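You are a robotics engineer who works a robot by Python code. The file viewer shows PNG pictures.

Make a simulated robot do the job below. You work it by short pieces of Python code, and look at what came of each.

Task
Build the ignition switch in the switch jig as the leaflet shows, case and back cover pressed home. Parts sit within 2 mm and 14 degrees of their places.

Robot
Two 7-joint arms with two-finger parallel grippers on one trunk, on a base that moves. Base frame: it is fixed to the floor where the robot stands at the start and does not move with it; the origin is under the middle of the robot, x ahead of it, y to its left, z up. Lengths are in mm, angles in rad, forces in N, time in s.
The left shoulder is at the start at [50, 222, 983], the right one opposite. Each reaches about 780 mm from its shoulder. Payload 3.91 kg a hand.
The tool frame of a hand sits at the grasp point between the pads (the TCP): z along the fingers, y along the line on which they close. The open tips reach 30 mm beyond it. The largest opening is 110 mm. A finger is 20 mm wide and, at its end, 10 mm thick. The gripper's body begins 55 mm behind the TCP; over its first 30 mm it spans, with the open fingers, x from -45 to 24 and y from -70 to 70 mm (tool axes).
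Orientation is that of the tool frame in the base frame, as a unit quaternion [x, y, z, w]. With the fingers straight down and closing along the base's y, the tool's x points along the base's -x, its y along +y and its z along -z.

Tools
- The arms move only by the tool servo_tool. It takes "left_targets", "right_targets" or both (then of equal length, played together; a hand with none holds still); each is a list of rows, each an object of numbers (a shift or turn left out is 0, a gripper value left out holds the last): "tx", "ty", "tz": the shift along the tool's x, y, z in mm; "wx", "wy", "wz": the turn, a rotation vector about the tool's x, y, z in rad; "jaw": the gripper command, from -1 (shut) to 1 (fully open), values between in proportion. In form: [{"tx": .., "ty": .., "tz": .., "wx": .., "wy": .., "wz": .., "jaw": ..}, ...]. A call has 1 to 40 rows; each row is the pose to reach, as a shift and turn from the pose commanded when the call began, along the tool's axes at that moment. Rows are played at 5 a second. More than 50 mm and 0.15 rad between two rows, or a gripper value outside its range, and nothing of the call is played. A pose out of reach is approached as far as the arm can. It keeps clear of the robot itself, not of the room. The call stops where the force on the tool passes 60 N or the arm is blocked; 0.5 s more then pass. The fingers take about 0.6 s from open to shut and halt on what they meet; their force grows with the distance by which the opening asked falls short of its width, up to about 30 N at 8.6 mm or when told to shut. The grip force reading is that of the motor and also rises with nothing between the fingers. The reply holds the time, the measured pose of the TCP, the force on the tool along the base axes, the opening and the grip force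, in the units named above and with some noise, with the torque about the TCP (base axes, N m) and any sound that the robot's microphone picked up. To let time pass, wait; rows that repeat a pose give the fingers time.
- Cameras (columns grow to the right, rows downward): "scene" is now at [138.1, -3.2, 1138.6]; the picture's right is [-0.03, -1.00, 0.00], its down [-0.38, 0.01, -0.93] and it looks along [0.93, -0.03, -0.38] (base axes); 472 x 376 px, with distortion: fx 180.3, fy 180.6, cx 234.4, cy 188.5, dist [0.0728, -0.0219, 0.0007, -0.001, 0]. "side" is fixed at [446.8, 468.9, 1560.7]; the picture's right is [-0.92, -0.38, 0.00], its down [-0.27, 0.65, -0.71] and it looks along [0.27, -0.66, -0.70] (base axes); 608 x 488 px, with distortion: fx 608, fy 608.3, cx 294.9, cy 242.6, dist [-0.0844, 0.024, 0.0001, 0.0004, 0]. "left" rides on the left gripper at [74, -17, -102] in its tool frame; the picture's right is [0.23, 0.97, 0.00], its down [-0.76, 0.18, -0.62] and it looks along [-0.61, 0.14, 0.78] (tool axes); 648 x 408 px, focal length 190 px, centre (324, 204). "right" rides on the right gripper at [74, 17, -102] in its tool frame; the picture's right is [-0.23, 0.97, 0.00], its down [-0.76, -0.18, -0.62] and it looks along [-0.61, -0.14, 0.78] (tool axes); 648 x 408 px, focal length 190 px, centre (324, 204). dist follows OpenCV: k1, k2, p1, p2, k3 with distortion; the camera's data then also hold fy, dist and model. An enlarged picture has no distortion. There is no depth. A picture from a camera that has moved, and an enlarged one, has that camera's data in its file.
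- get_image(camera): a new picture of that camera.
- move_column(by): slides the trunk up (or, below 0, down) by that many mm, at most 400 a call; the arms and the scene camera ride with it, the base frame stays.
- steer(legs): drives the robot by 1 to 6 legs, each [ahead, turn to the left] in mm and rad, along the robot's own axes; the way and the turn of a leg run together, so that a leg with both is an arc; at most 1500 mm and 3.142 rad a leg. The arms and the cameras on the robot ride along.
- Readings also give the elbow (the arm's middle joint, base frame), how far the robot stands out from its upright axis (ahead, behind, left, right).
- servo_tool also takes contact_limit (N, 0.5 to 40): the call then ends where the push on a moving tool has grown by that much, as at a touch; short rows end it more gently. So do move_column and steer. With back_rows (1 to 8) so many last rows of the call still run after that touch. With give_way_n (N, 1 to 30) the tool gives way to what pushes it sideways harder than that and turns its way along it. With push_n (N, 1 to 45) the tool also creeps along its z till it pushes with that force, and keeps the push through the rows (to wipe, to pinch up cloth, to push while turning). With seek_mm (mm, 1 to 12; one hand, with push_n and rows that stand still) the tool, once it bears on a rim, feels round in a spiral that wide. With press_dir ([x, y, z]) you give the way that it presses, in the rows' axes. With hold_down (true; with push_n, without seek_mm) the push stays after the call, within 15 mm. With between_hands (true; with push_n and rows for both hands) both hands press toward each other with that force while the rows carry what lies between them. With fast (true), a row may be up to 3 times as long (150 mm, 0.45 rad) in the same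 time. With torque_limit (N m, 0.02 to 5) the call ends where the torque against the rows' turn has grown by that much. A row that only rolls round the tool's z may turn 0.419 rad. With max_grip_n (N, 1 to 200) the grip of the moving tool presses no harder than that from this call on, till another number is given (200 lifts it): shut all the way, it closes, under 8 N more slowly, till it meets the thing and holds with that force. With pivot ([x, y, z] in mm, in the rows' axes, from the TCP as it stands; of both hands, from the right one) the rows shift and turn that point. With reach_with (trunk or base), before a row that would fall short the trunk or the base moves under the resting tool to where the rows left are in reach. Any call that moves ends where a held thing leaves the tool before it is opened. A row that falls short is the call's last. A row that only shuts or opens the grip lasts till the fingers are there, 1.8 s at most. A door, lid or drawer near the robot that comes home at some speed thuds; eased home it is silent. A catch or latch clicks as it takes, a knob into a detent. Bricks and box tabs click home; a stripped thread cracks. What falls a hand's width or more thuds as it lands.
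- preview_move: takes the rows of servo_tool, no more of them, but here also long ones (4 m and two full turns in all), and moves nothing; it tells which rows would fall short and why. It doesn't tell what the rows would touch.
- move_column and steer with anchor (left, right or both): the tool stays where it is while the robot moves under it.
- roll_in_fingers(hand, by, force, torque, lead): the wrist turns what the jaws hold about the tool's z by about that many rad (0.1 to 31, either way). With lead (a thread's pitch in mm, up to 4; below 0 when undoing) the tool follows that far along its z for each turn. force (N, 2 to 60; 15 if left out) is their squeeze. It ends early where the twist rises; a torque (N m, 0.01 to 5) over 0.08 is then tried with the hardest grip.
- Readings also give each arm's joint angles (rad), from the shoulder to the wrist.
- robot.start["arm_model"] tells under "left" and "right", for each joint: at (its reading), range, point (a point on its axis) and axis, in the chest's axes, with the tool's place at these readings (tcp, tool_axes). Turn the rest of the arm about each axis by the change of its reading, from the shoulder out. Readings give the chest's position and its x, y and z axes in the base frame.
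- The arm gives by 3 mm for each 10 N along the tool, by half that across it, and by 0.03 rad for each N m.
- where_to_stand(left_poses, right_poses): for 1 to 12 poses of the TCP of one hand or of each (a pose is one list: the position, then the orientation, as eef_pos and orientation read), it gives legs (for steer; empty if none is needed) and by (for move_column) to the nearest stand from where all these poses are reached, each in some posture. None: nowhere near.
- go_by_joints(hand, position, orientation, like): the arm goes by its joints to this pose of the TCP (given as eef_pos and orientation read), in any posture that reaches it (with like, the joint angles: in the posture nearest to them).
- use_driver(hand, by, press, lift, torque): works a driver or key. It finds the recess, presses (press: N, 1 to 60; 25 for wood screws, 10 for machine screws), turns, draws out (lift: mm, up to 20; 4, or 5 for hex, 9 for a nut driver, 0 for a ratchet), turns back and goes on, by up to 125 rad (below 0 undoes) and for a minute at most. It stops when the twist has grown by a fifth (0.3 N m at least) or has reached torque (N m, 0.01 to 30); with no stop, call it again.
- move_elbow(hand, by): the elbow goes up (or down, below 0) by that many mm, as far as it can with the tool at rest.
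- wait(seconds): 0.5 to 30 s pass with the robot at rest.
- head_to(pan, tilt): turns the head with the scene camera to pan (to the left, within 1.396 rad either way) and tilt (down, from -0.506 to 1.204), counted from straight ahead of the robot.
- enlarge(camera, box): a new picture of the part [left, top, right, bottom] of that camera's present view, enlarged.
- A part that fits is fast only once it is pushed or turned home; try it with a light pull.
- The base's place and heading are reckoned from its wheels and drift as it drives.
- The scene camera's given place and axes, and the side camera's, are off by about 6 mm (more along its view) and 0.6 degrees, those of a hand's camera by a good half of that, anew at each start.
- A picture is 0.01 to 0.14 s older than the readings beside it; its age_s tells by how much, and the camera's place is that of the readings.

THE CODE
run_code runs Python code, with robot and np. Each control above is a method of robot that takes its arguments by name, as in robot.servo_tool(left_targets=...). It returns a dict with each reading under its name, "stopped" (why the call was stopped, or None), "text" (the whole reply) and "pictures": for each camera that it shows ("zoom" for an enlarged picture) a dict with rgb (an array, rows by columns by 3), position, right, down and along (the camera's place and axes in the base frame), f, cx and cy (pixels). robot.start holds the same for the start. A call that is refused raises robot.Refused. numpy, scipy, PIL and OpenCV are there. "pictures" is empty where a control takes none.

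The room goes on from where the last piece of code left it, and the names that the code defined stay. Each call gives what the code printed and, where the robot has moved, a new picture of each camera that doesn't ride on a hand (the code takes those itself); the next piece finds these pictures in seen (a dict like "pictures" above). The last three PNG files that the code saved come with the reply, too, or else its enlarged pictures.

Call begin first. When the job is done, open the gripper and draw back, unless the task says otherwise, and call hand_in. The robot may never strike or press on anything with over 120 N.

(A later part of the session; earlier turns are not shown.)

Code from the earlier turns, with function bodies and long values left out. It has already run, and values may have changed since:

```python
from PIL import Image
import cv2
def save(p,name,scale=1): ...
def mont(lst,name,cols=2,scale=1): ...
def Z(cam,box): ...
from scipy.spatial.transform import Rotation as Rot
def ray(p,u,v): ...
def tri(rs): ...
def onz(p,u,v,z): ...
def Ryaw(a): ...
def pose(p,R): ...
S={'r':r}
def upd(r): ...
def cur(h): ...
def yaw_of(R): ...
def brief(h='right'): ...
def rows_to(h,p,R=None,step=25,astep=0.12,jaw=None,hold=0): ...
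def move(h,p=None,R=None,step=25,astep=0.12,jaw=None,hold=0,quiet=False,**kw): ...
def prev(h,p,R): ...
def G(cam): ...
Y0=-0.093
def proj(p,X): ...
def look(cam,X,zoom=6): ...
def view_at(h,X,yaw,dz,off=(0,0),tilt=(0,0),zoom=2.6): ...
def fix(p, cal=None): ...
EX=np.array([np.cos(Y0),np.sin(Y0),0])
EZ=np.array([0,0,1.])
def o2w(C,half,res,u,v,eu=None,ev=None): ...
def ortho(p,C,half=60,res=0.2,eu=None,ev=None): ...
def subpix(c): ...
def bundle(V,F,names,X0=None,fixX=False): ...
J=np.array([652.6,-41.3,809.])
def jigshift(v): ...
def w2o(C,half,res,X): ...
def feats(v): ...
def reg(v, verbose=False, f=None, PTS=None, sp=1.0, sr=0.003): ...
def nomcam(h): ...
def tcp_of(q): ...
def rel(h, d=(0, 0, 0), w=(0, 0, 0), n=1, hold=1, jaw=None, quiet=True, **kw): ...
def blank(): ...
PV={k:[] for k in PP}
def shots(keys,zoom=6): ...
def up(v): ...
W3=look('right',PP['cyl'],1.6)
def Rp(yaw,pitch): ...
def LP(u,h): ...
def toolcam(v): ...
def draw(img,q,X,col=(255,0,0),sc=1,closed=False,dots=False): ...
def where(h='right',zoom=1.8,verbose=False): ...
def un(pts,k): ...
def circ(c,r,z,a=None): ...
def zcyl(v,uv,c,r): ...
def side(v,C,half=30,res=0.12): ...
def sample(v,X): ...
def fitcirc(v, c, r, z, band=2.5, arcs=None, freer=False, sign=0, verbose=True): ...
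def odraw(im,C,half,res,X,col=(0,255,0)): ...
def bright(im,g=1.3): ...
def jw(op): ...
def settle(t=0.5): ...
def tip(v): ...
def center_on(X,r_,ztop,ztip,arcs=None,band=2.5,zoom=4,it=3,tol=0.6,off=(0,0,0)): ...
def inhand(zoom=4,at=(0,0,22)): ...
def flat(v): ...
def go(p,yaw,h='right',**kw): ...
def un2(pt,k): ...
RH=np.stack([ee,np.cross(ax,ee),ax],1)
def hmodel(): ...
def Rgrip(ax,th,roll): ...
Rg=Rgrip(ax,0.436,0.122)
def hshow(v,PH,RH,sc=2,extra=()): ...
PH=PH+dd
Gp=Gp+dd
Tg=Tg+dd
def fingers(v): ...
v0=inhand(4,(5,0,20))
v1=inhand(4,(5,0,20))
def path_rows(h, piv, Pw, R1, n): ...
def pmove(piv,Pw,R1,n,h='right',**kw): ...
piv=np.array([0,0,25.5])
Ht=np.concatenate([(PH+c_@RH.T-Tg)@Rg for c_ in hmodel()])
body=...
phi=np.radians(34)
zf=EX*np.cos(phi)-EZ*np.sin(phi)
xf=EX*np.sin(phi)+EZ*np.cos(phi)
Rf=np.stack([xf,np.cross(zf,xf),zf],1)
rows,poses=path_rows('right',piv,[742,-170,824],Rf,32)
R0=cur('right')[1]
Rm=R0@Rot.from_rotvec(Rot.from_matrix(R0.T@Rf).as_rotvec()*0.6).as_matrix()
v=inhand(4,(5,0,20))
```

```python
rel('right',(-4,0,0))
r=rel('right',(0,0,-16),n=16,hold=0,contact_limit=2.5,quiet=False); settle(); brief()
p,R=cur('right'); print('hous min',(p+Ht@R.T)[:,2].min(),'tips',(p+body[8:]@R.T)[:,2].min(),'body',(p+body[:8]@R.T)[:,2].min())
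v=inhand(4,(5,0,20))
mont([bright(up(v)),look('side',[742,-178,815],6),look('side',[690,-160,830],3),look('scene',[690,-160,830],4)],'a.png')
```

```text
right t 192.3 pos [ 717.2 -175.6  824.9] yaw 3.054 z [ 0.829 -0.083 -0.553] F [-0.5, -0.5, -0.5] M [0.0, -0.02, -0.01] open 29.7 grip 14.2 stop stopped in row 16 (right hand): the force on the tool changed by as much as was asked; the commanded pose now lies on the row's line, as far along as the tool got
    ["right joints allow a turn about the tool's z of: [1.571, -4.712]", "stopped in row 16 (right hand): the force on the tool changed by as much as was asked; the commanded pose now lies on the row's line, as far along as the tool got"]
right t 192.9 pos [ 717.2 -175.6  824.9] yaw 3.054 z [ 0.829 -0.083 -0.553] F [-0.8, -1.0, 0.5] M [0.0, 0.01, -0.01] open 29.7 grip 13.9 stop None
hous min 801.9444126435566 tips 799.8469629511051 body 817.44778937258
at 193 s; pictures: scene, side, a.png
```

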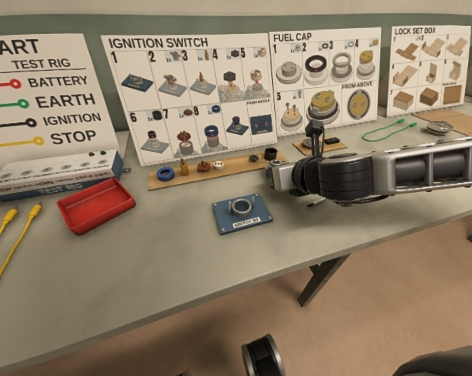

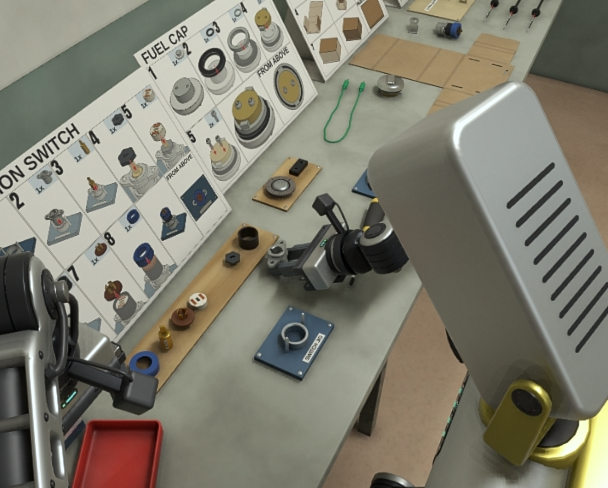

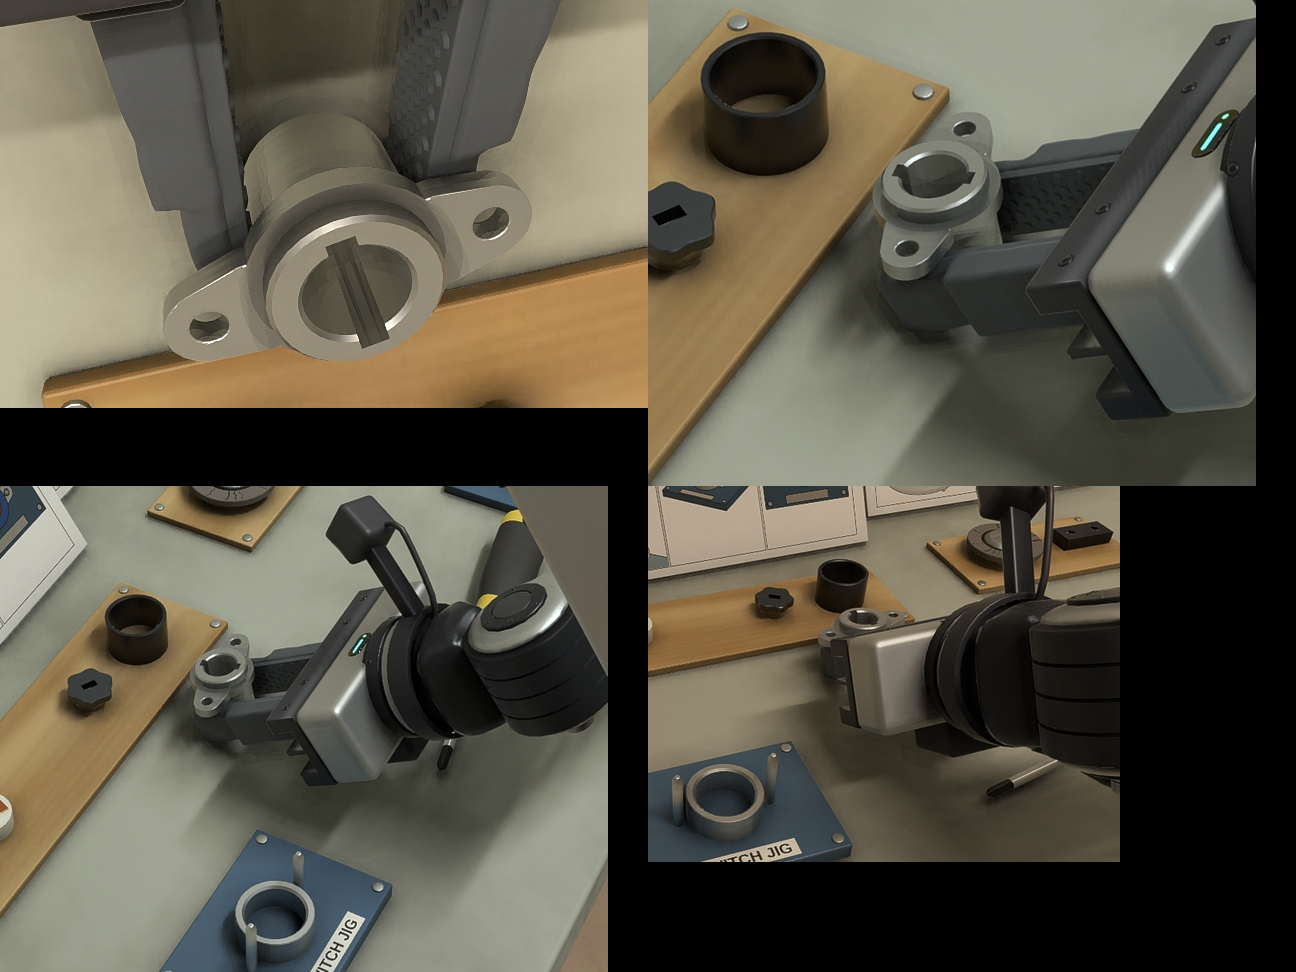

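```python
rel('right',(0,0,0.5))
rel('right',jaw=jw(33.5),hold=3); settle()
v0=inhand(3,(5,0,20))
rel('right',jaw=jw(45),hold=2)
r=upd(robot.servo_tool(right_targets=[{'jaw':jw(o)} for o in(52,60,68,76,80,80)])); settle()
v1=inhand(3,(5,0,20))
rel('right',(0,0,3),n=2); 
mont([bright(up(v0)),bright(up(v1)),look('side',[742,-178,815],6)],'a.png'); brief()
```

```text
right t 198.8 pos [ 716.7 -175.7  829.5] yaw 3.052 z [ 0.828 -0.081 -0.555] F [-0.4, -0.4, -0.3] M [-0.06, 0.01, 0.03] open 79.5 grip 0.1 stop None
    ["right joints allow a turn about the tool's z of: [1.571, -4.712]"]
at 199 s; pictures: scene, side, a.png
```

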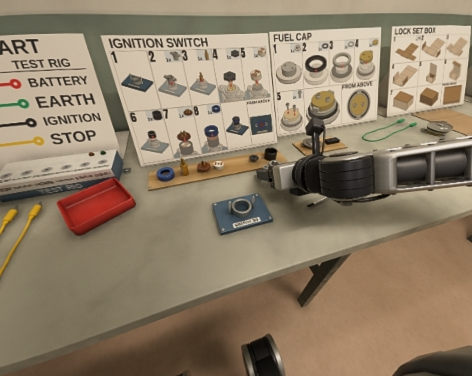

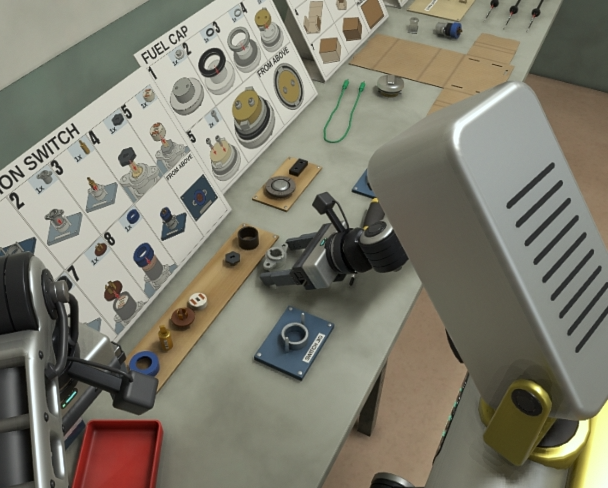

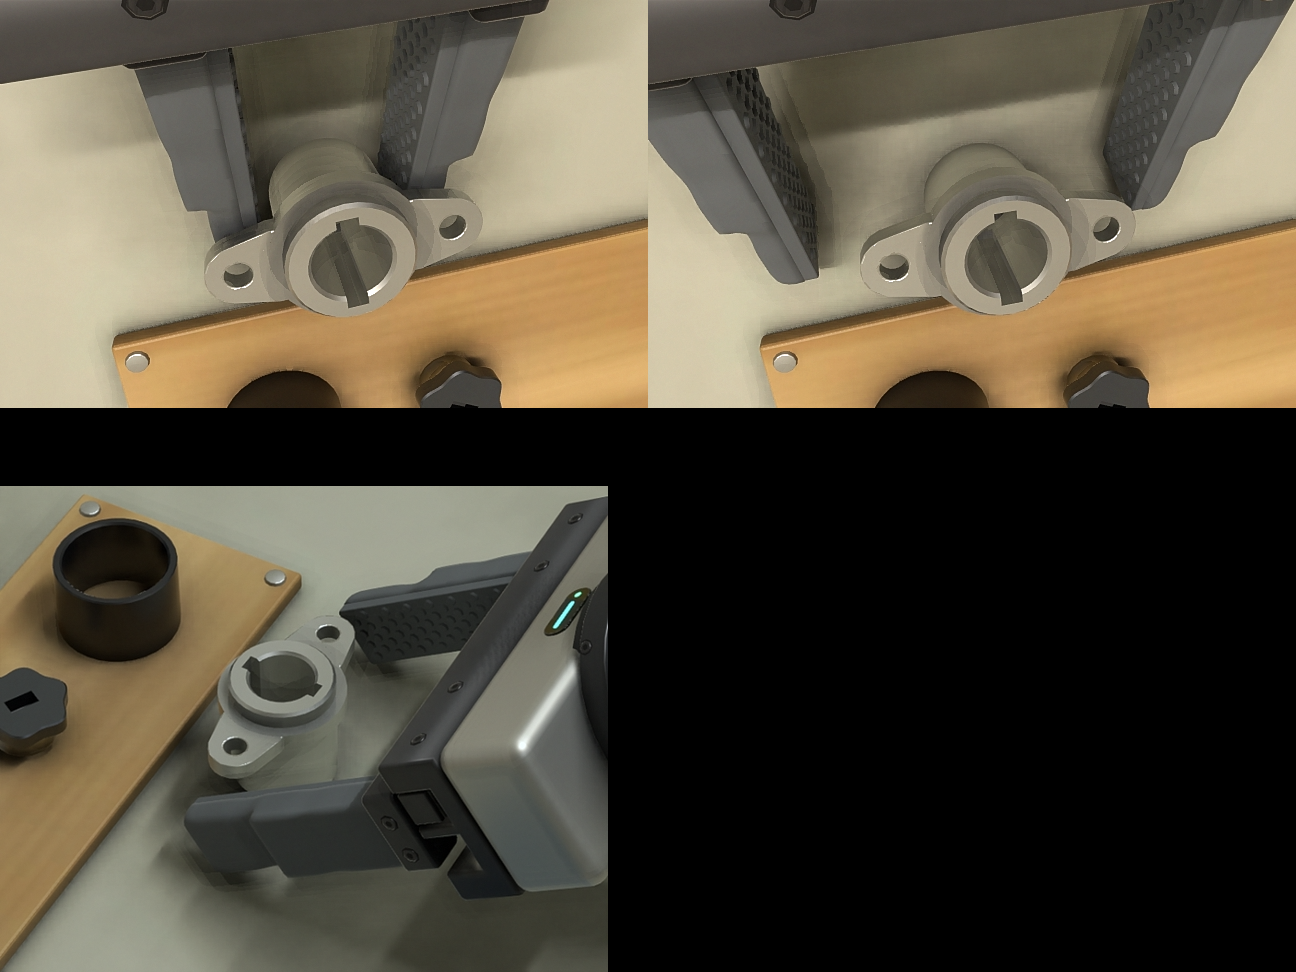

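```python
rel('right',(0,0,70),n=7)
pmove([0,0,25],[745,-175,900],Ryaw(-3.0),16)
go(np.array([742,-178,895]),-1.6)
def hfit(v,c,zb,yaw,band=2.5):
    C=fitcirc(v,c,14.05,zb+34.5,freer=True,band=band); e=np.array([np.cos(yaw),np.sin(yaw),0])
    h1=fitcirc(v,C+25*e,3.2,zb+30.2,freer=True,band=band);h2=fitcirc(v,C-25*e,3.2,zb+30.2,freer=True,band=band)
    y=np.arctan2(*(h1-h2)[1::-1]); print('holes mid',(h1+h2)/2,'sp %.2f'%np.linalg.norm(h1-h2),'yaw %.3f'%y); return C,y
v=look('right',[740,-178,834],3.5)
Image.fromarray(bright(ortho(v,[740,-178,834.5],40,0.1))).save('a.png'); print(S['r']['right_joint angles'])
```

```text
right t 204.4 pos [ 745.3 -174.5  924.8] yaw -3.000 z [ 0.002  0.002 -1.   ] F [-0.6, 0.5, 0.5] M [0.03, -0.04, 0.04] open 79.5 grip 0.2 stop None
    ["right joints allow a turn about the tool's z of: [2.618, -3.491]"]
right t 207.6 pos [ 741.9 -178.5  895. ] yaw -1.602 z [-0.003 -0.003 -1.   ] F [-0.2, 0.0, 0.8] M [0.02, 0.01, -0.01] open 79.5 grip 0.1 stop None
[2.014, 0.843, -1.84, 1.642, -1.278, 1.625, -0.867]
at 208 s; pictures: scene, side, a.png
```

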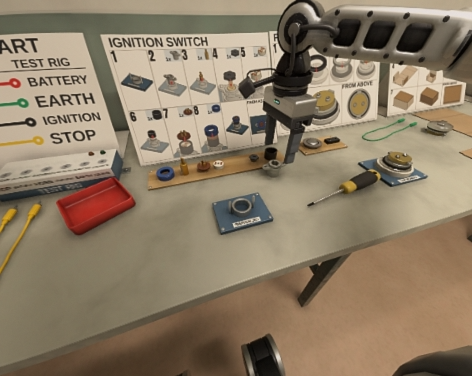

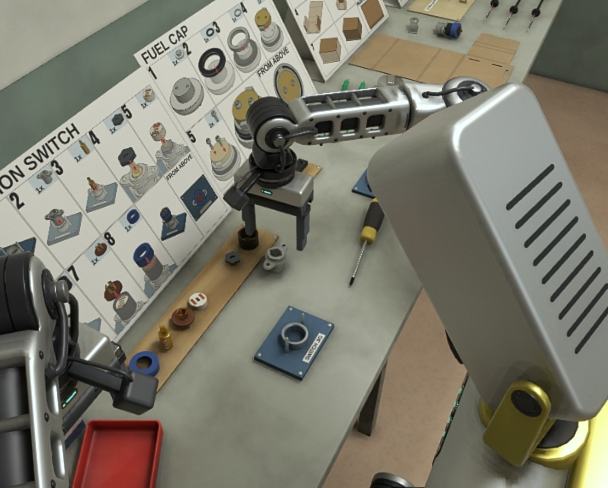

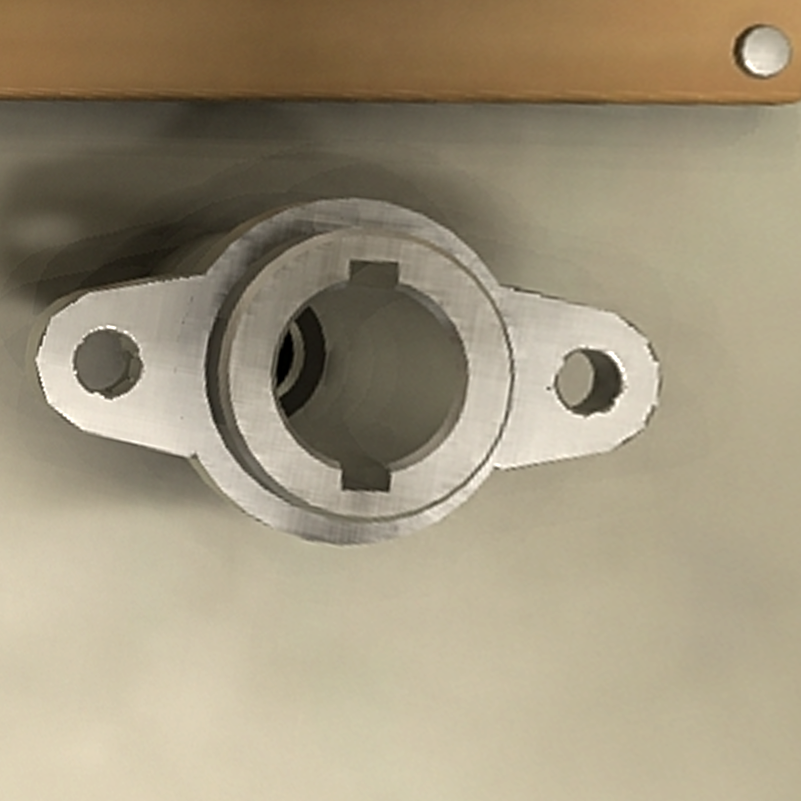

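```python
C,yh=hfit(v,[742.7,-175.4],800,-1.706)
yg=yh+0.2
rel('right',jaw=jw(48),hold=1)
go(np.array([C[0],C[1],880]),yg)
v,C=center_on(C,14.05,834.5,840,it=2)
v,C=center_on(C,14.05,834.5,817.5,it=3,tol=0.8)
for f_ in (5,10,15):
    rel('right',jaw=-1,hold=3,max_grip_n=f_); settle(); print(f_,S['r']['right_opening'],S['r']['right_gripper_force'],S['r']['right_wrist_force'])
v=inhand(); q=flat(v); Ch,yoff=hfit(q,(0,0),-17.5,-0.2)
save(v,'a.png',1.5)
```

```text
circle [ 742.704 -175.136  834.5  ] r 14.07 n 120 / 120 med 0.039
circle [ 739.488 -199.183  830.2  ] r 3.34 n 120 / 120 med 0.062
circle [ 746.021 -150.26   830.2  ] r 3.41 n 120 / 120 med 0.032
holes mid [ 742.755 -174.722  830.2  ] sp 49.36 yaw -1.704
right t 210.5 pos [ 742.6 -174.3  880.7] yaw -1.504 z [-0.     0.006 -1.   ] F [-0.7, 0.8, 0.3] M [-0.01, -0.01, 0.01] open 47.6 grip 0.0 stop None
circle [ 742.354 -174.892  834.5  ] r 14.06 n 120 / 120 med 0.038
  tip [ 743.827 -175.166  849.455] d [-1.473  0.274 -9.455] tilt [1.135 4.442] yaw -1.505
circle [ 742.809 -174.936  834.5  ] r 14.17 n 120 / 120 med 0.037
  tip [ 742.487 -173.777  840.821] d [ 0.322 -1.158 -0.821] tilt [-0.32   3.788] yaw -1.503
circle [ 742.809 -174.936  834.5  ] r 14.05 n 120 / 120 med 0.150
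  tip [ 742.487 -173.777  840.821] d [  0.322  -1.158 -23.321] tilt [-0.32   3.788] yaw -1.503
circle [ 741.225 -176.436  834.5  ] r 14.14 n 120 / 120 med 0.065
  tip [ 741.296 -177.348  817.509] d [-0.071  0.912 -0.009] tilt [-2.004  5.563] yaw -1.503
circle [ 741.318 -174.399  834.5  ] r 14.13 n 120 / 120 med 0.102
  tip [ 742.014 -174.974  816.717] d [-0.695  0.576  0.783] tilt [1.378 3.571] yaw -1.506
5 29.6 6.2 [0.3, -0.2, 0.6]
10 29.6 8.6 [0.0, -0.6, -1.3]
15 29.8 14.8 [-0.7, -0.7, -0.6]
circle [ 0.174  0.035 17.   ] r 14.20 n 120 / 120 med 0.056
circle [23.943 -4.827 12.7  ] r 3.38 n 120 / 120 med 0.049
circle [-24.698   4.993  12.7  ] r 3.46 n 120 / 120 med 0.042
holes mid [-0.378  0.083 12.7  ] sp 49.62 yaw -0.199
at 220 s; pictures: scene, side, a.png
```

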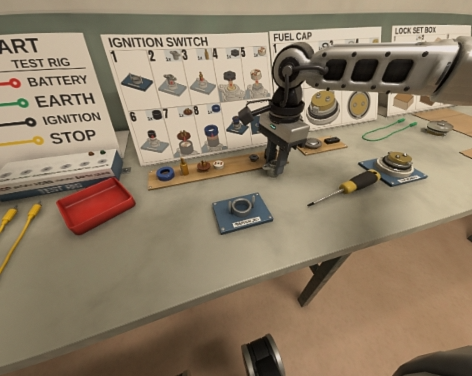

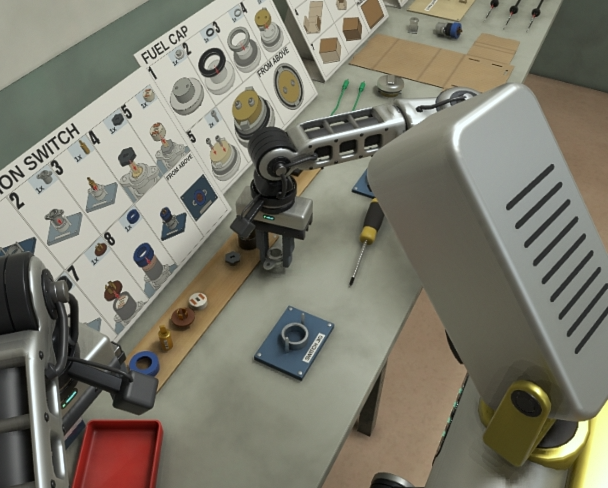

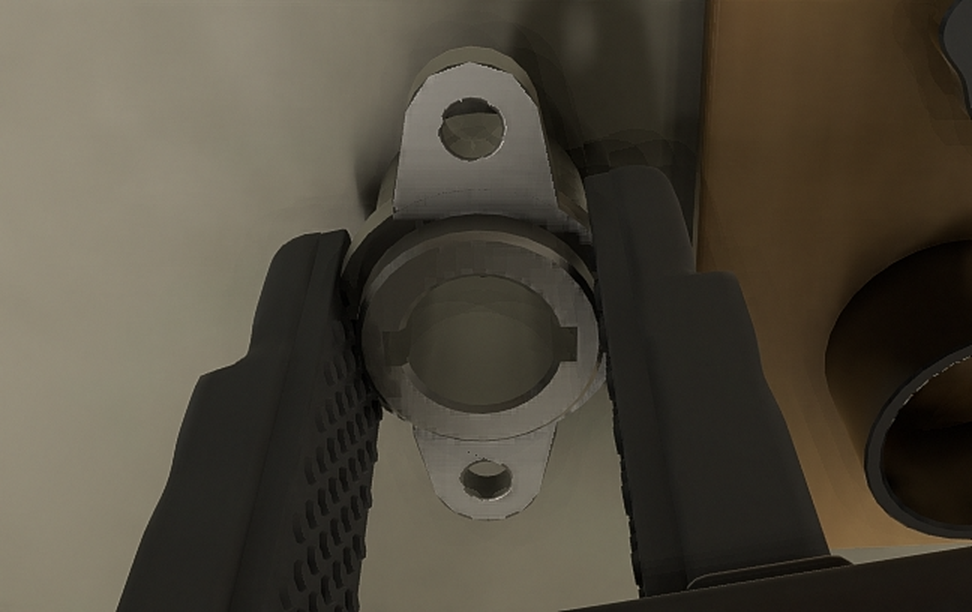

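```python
rel('right',(0,0,4),n=3)
for d,w in [((0,20,0),(0,0,0.1)),((0,-10,0),(0,0,-0.1))]:
    r=rel('right',d,w,n=2); settle(1); print(S['r']['right_opening'],S['r']['right_gripper_force'])
    assert not r['stopped']
yp=Y0-np.pi/2-yoff
pmove([0,0,30],[730,-48,823],Ryaw(yp),16)
v=inhand(); q=flat(v); Ch,yoff=hfit(q,(0,0),-17.5,-0.2)
pmove([0,0,30],[725,-48,849],Ryaw(yp),6)
pmove([0,0,30],[652.6,-41.2,849],Ryaw(yp),12); settle()
q=where(zoom=1.9,verbose=True); save(q,'a.png',2)
```

```text
29.8 14.7
29.8 14.3
right t 228.3 pos [732.2 -48.1 854. ] yaw -1.473 z [-0.     0.006 -1.   ] F [0.8, -0.2, -1.7] M [-0.02, -0.02, -0.02] open 29.8 grip 14.8 stop None
    ["right joints allow a turn about the tool's z of: [4.014, -2.269]"]
circle [ 0.112  0.038 17.   ] r 14.17 n 120 / 120 med 0.053
circle [23.903 -4.846 12.7  ] r 3.38 n 120 / 120 med 0.050
circle [-24.51    4.968  12.7  ] r 3.38 n 120 / 120 med 0.044
holes mid [-0.304  0.061 12.7  ] sp 49.40 yaw -0.200
right t 229.8 pos [724.  -47.8 878.8] yaw -1.463 z [-0.004 -0.002 -1.   ] F [0.3, 0.0, 0.0] M [0.04, 0.01, 0.0] open 29.8 grip 14.6 stop None
    ["right joints allow a turn about the tool's z of: [4.014, -2.269]"]
right t 232.8 pos [652.5 -42.4 877.2] yaw -1.463 z [ 0.006  0.    -1.   ] F [-0.3, -0.8, -1.5] M [-0.02, 0.0, 0.0] open 29.8 grip 14.8 stop None
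    ["right joints allow a turn about the tool's z of: [3.84, -2.618]"]
reg n 3 d [0.074 0.192 0.383] [-0.111 -0.033 -1.222] rms px 0.18
vis tcp [653.857 -42.183 877.904] tilt [ 3.05  -0.629] yaw -1.4615 n 3 | read [652.5 -42.5 877.1]
at 233 s; pictures: scene, side, a.png
```

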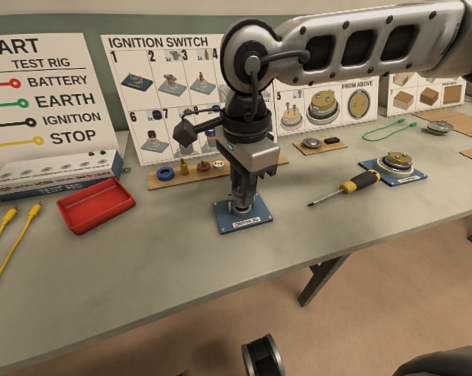

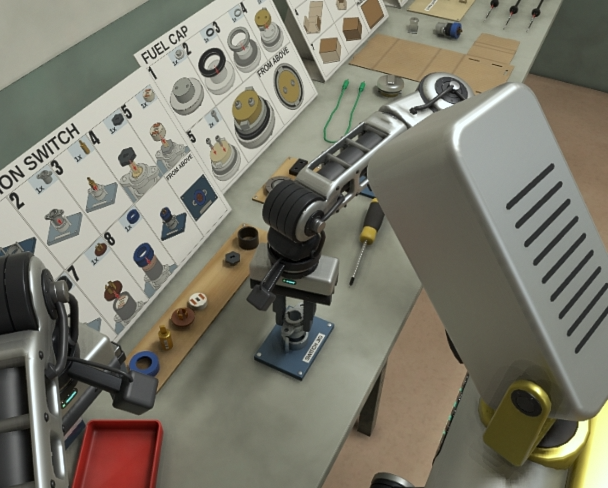

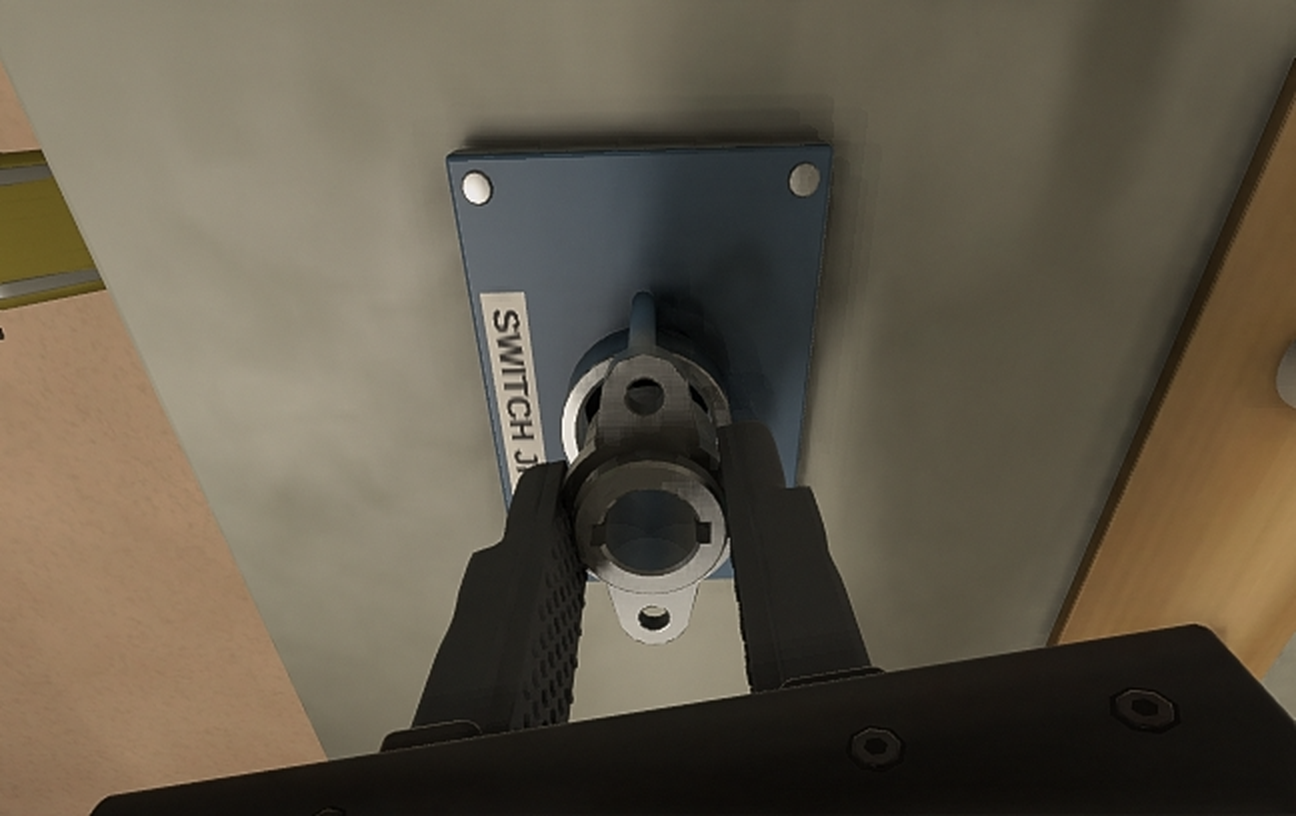

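```python
AX=np.array([652.7,-41.2])
def heldpos(offs,zoom=1.9,verbose=False):
    # where a point riding with the hand (flat axes, from the tips) is, by the jig's marks
    q=reg(look('right',J,zoom),verbose); p,R=tcp_of(q); X=p+R@(np.array(offs,float)*[-1,1,-1]+[0,0,30])
    print('held',X,'err',X[:2]-AX,'tilt',R[:2,2]*1000,'yaw %.4f'%yaw_of(R),'n',q['nf']); return X,R,q
def align(offs,z,yaw=None,tol=0.35,it=5,tgt=None,zoom=1.9):
    tgt=AX if tgt is None else tgt
    for i in range(it):
        X,R,q=heldpos(offs,zoom); d=np.r_[tgt-X[:2],z-X[2]]
        dy=0 if yaw is None else (yaw-yaw_of(R)+np.pi)%(2*np.pi)-np.pi
        if np.linalg.norm(d[:2])<tol and abs(d[2])<1.0 and abs(dy)<0.008: break
        if i==it-1: break
        if abs(d[2])<0.7: d[2]=0
        r=rel('right',d*[0.9,0.9,1],(0,0,dy if abs(dy)>0.004 else 0),n=max(1,int(abs(d[2])/3))); settle()
    return X,R,q
oh=(-0.1,0.05,-17.5)
X,R,q=align(oh,827.5,yp)
r=rel('right',(0,0,-20),n=20,hold=0,contact_limit=4,quiet=False); settle(); brief()
X,R,q=heldpos(oh); 
mont([bright(inhand()['rgb']),look('scene',[*AX,830]),look('side',[*AX,830])],'a.png')
```

```text
held [653.917 -42.059 829.985] err [ 1.217 -0.859] tilt [ 2.694 -0.551] yaw -1.4606 n 3
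held [652.441 -41.587 827.994] err [-0.259 -0.387] tilt [1.791 0.698] yaw -1.4630 n 3
held [653.163 -40.453 828.385] err [0.463 0.747] tilt [ 2.539 -1.407] yaw -1.4617 n 3
held [652.734 -41.494 827.112] err [ 0.034 -0.294] tilt [ 4.325 -0.745] yaw -1.4618 n 3
right t 241.2 pos [652.3 -41.  857.9] yaw -1.463 z [ 0.006  0.    -1.   ] F [-0.1, -1.5, 1.0] M [0.03, 0.02, -0.05] open 29.8 grip 14.3 stop stopped in row 20 (right hand): the force on the tool changed by as much as was asked; the commanded pose now lies on the row's line, as far along as the tool got
    ["right joints allow a turn about the tool's z of: [3.84, -2.618]", "stopped in row 20 (right hand): the force on the tool changed by as much as was asked; the commanded pose now lies on the row's line, as far along as the tool got"]
right t 241.8 pos [652.3 -41.  857.9] yaw -1.463 z [ 0.006  0.    -1.   ] F [-0.2, 0.4, -0.5] M [0.0, 0.0, -0.03] open 29.8 grip 14.4 stop None
held [652.697 -40.994 810.267] err [-0.003  0.206] tilt [ 3.712 -1.475] yaw -1.4636 n 3
at 242 s; pictures: scene, side, a.png
```

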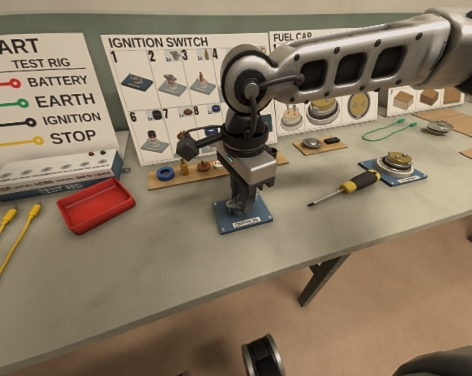

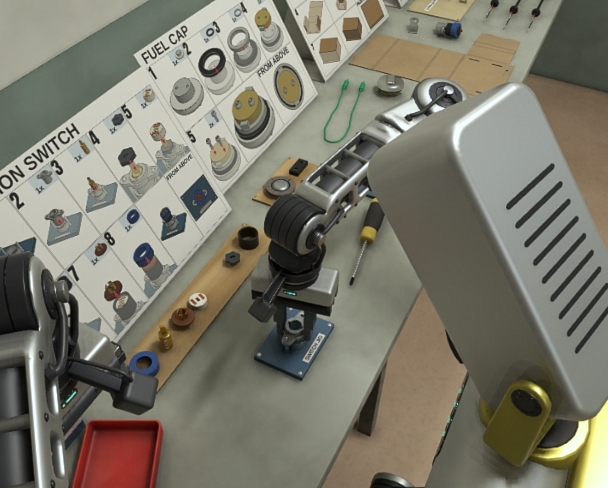

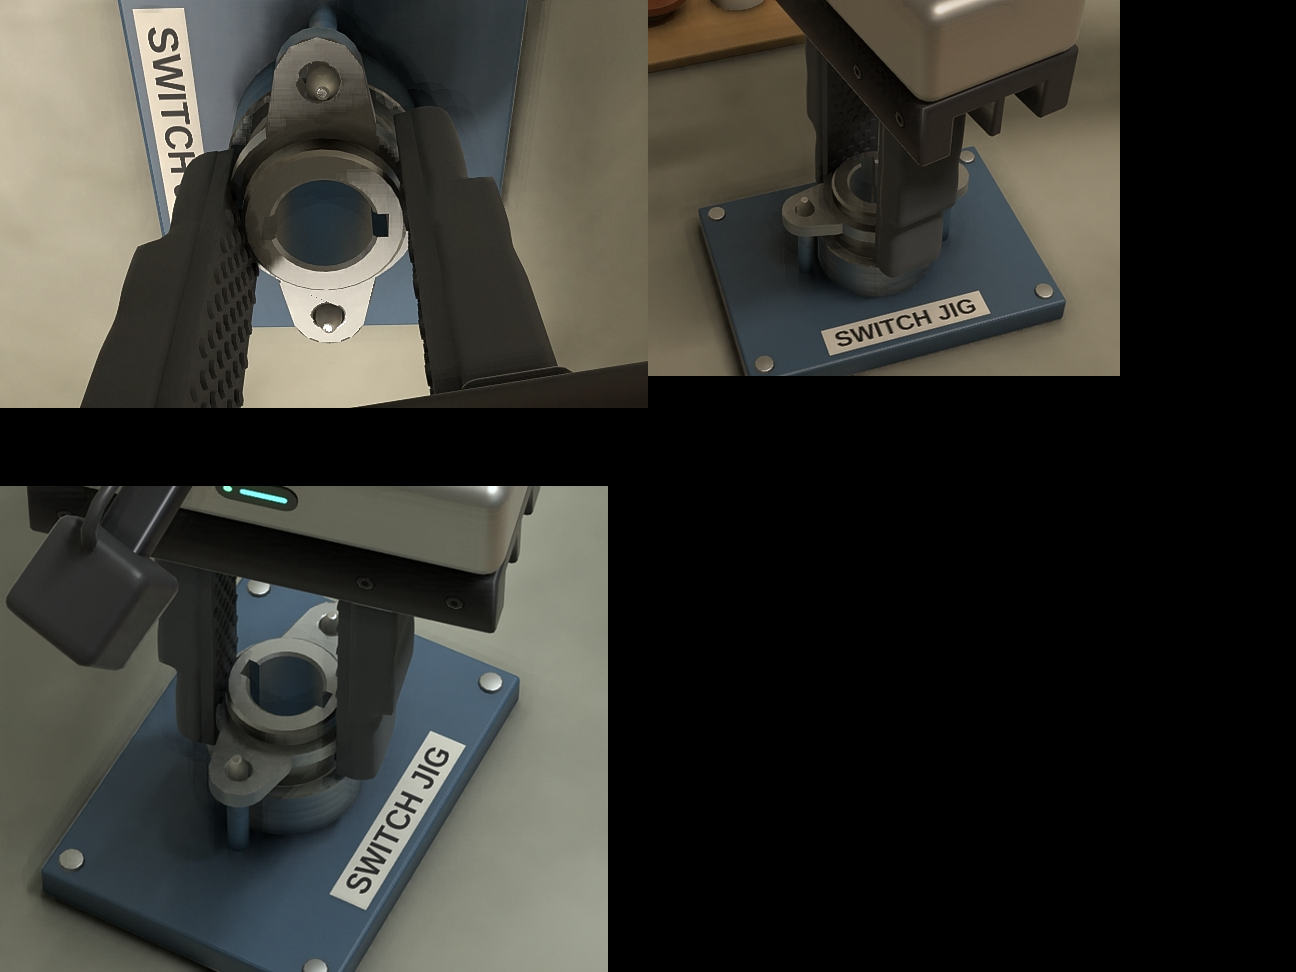

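```python
rel('right',jaw=jw(36),hold=2); rel('right',jaw=jw(60),hold=2)
rel('right',(0,0,45),n=5)
def jigviews(yaws,z=910,zoom=2.2,off=15):
    out=[]
    for y in yaws:
        R=Ryaw(y); move('right',np.r_[AX,z]-R@[off,0,0],R,quiet=True,hold=1,jaw=1); settle()
        q=reg(look('right',J,zoom),True)
        v=look('right',[*AX,850],5); vq=dict(v)
        for k_ in('position','right','down','along'): vq[k_]=q[k_]
        vq['fixed']=True; out.append(vq)
    return out
def fit3d(vs,c,r,z):
    rs=[]
    for v in vs:
        C=fitcirc(v,c,r,z,freer=True,band=1.5); o=fix(v)['position']; rs.append((o,(C-o)/np.linalg.norm(C-o)))
    X,e=tri(rs); print('3d',X,e); return X
JV=jigviews([-3.2,-1.66,Y0])
Hs=fit3d(JV,AX,14.1,844)
C,y=hfit(JV[2],Hs,Hs[2]-34.5,Y0-np.pi/2)
mont([bright(ortho(v,Hs,35,0.14)) for v in JV],'a.png',cols=3)
```

```text
reg n 6 d [-0.441 -0.338 -0.287] [-1.394  1.735  0.587] rms px 0.23
reg n 6 d [-1.056 -0.019 -0.285] [0.529 0.903 0.13 ] rms px 0.21
reg n 6 d [0.273 0.602 0.027] [ 1.953 -0.503 -0.366] rms px 0.11
circle [652.238 -41.082 844.   ] r 14.18 n 120 / 120 med 0.024
circle [652.553 -41.247 844.   ] r 14.17 n 120 / 120 med 0.023
circle [652.77  -41.043 844.   ] r 14.13 n 120 / 120 med 0.017
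3d [652.558 -41.054 844.616] [0.14, 0.08, 0.1]
circle [652.576 -40.96  844.616] r 14.07 n 120 / 120 med 0.020
circle [650.105 -65.503 840.316] r 3.28 n 120 / 120 med 0.057
circle [654.565 -16.219 840.316] r 3.25 n 120 / 120 med 0.041
holes mid [652.335 -40.861 840.316] sp 49.49 yaw -1.661
at 256 s; pictures: scene, side, a.png
```

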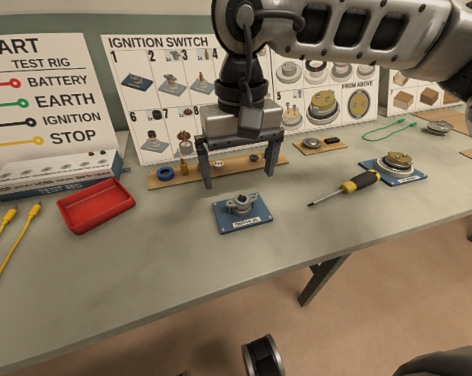

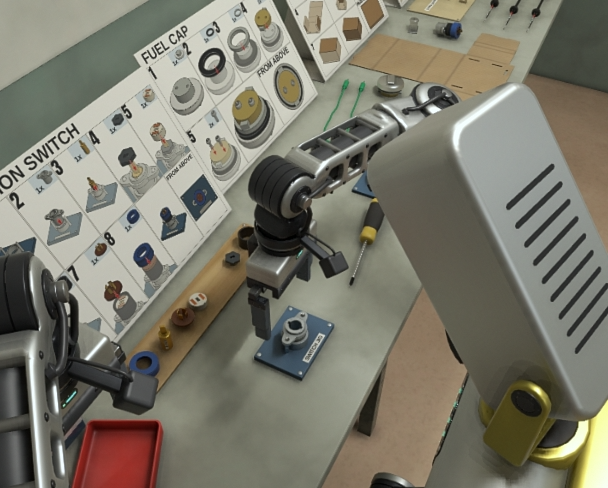

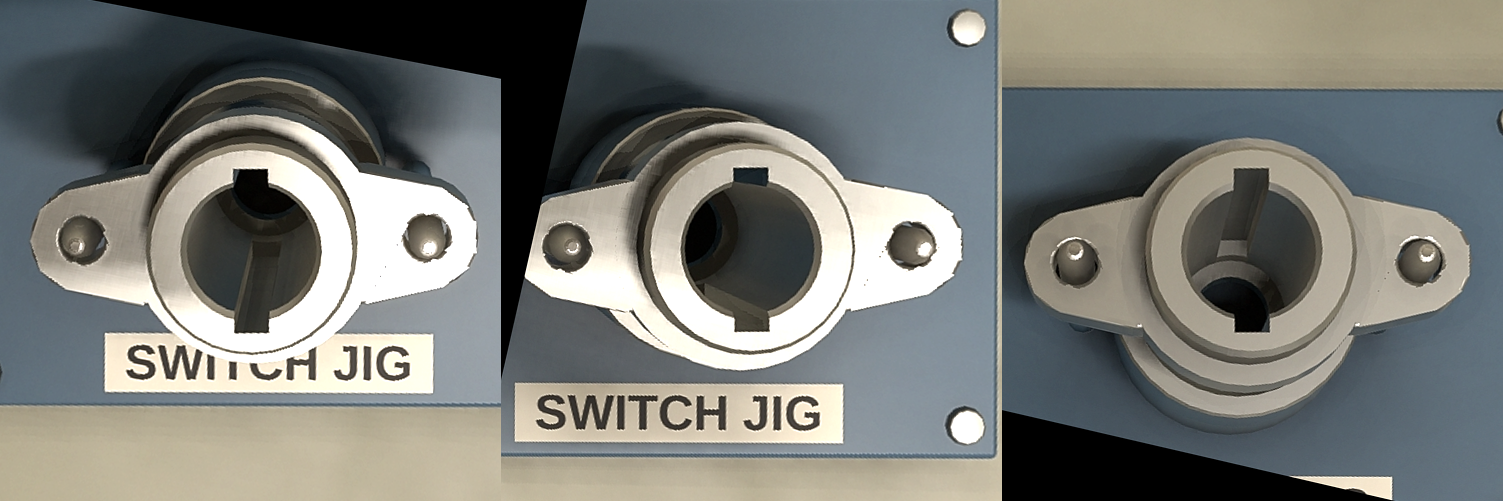

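```python
AX=np.array([652.55,-41.05])
move('right',[760,10,915],Ryaw(-1.2),quiet=True,jaw=jw(24))
yc=-2.536
go(np.array([824.9,40.9,900]),yc)
v=look('right',[824.9,40.9,845],6)
t,R=tip(v); print(t,yaw_of(R))
mont([bright(ortho(v,[824.9,40.9,854.5],15,0.05)),bright(ortho(v,[824.9,40.9,838.3],15,0.05))],'a.png'); save(v,'b.png',1.5)
```

```text
right t 263.1 pos [824.1  42.7 900.2] yaw -2.537 z [-0.001  0.002 -1.   ] F [-0.1, -0.3, 0.1] M [0.0, 0.01, -0.01] open 23.3 grip 0.1 stop None
[825.746  42.425 869.749] -2.5376708514166664
at 263 s; pictures: scene, side, a.png, b.png
```

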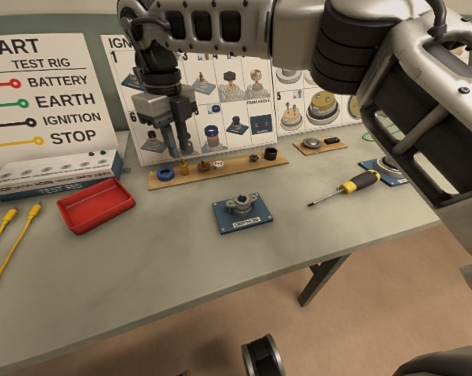

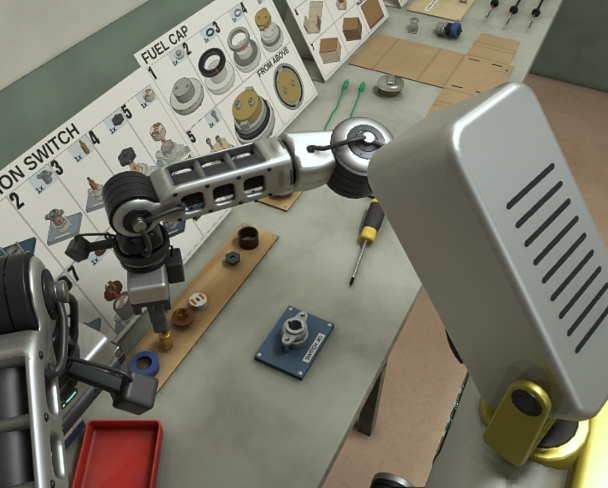

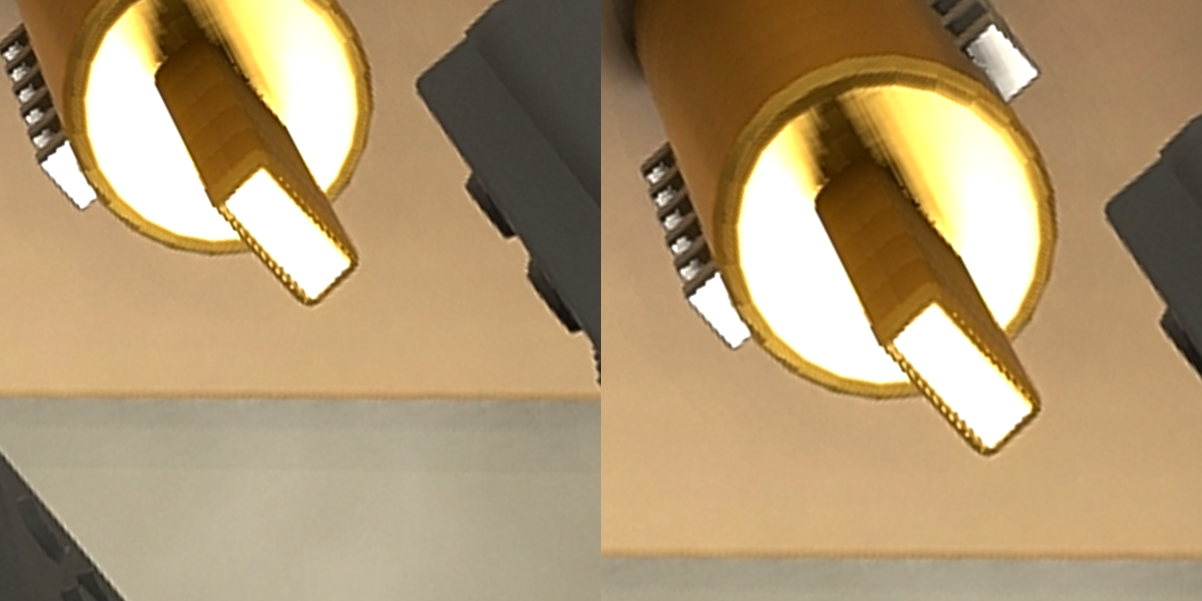

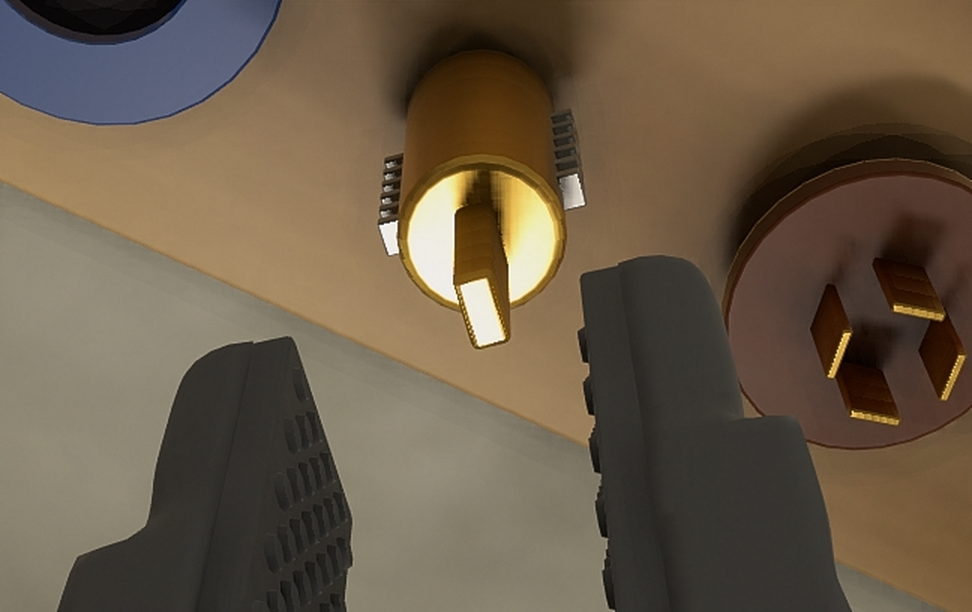

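```python
C1=fitcirc(v,[828.3,41.3],7.5,838.3,freer=True,band=1.5)
C0=fitcirc(PV['cyl'][0],[824.9,40.9],7.5,838.3,freer=True,band=2.5)
o1=fix(v)['position'];o0=fix(PV['cyl'][0])['position']
print(tri([(o1,(C1-o1)/np.linalg.norm(C1-o1)),(o0,(C0-o0)/np.linalg.norm(C0-o0))]),o0,o1)
v2=look('right',[824.9,40.9,820],2.5)
mont([bright(ortho(x,[824.9,60,806],60,0.2)) for x in (v2,W3)],'a.png')
print(S['r']['robot x, y, heading'],S['r']['chest position'])
```

```text
circle [828.3  41.3 838.3] r 7.50 n 115 / 120 med 0.050
circle [824.824  41.026 838.3  ] r 7.70 n 120 / 120 med 0.055
(array([826.265,  40.319, 833.389]), [0.16, 0.16]) [ 771.439   72.965 1019.506] [ 895.545   68.628 1001.6  ]
[300.7, 110.4, -0.091] [302.0, 110.3, 979.4]
at 263 s; pictures: a.png
```

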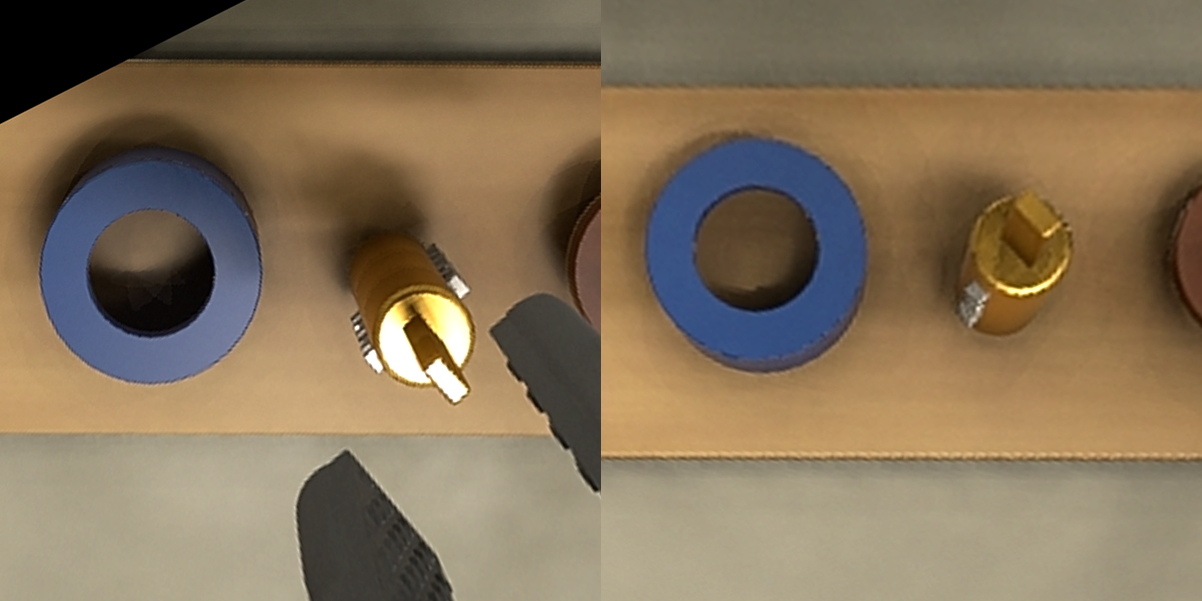

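```python
v,C=center_on(C1,7.5,838.3,860,it=3,zoom=6,band=2.5)
v,C=center_on(C,7.5,838.3,842,it=3,zoom=6,band=2.5)
q=flat(v); t,R=tip(v); zc=838.3-t[2]
Cc=fitcirc(q,(0,0),7.5,zc,freer=True,band=2)
def forth(q,z,half=15,res=0.05): return ortho(q,[0,0,z],half,res,np.array([0,-1.,0]),np.array([-1.,0,0]))
def cross(im):
    im=im.copy();n=im.shape[0]//2; cv2.line(im,(n,0),(n,2*n),(0,255,0),1);cv2.line(im,(0,n),(2*n,n),(0,255,0),1);return im
mont([cross(forth(q,zc+16.2)),cross(forth(q,zc))],'a.png'); brief()
```

```text
circle [828.3  41.3 838.3] r 7.50 n 115 / 120 med 0.050
  tip [825.746  42.425 869.749] d [ 2.554 -1.125 -9.749] tilt [3.107 1.17 ] yaw -2.538
circle [827.276  40.994 838.3  ] r 7.51 n 116 / 120 med 0.034
  tip [826.974  40.594 860.851] d [ 0.302  0.401 -0.851] tilt [2.512 2.571] yaw -2.537
circle [827.592  40.942 838.3  ] r 7.52 n 116 / 120 med 0.041
  tip [827.492  41.376 859.384] d [ 0.099 -0.434  0.616] tilt [0.946 1.771] yaw -2.540
circle [827.592  40.942 838.3  ] r 7.50 n 115 / 120 med 0.050
  tip [827.492  41.376 859.384] d [  0.099  -0.434 -17.384] tilt [0.946 1.771] yaw -2.540
circle [827.583  40.78  838.3  ] r 7.48 n 120 / 120 med 0.047
  tip [826.636  40.643 841.268] d [0.948 0.136 0.732] tilt [0.81  2.692] yaw -2.538
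circle [827.764  40.353 838.3  ] r 7.50 n 118 / 120 med 0.041
  tip [828.252  40.83  842.63 ] d [-0.488 -0.477 -0.63 ] tilt [1.448 2.446] yaw -2.537
circle [ 0.678  0.109 -4.33 ] r 7.48 n 118 / 120 med 0.054
right t 268.3 pos [826.8  40.2 872.6] yaw -2.537 z [-0.001  0.002 -1.   ] F [0.2, 0.6, 0.0] M [0.03, -0.02, 0.03] open 23.3 grip 0.0 stop None
at 268 s; pictures: scene, side, a.png
```

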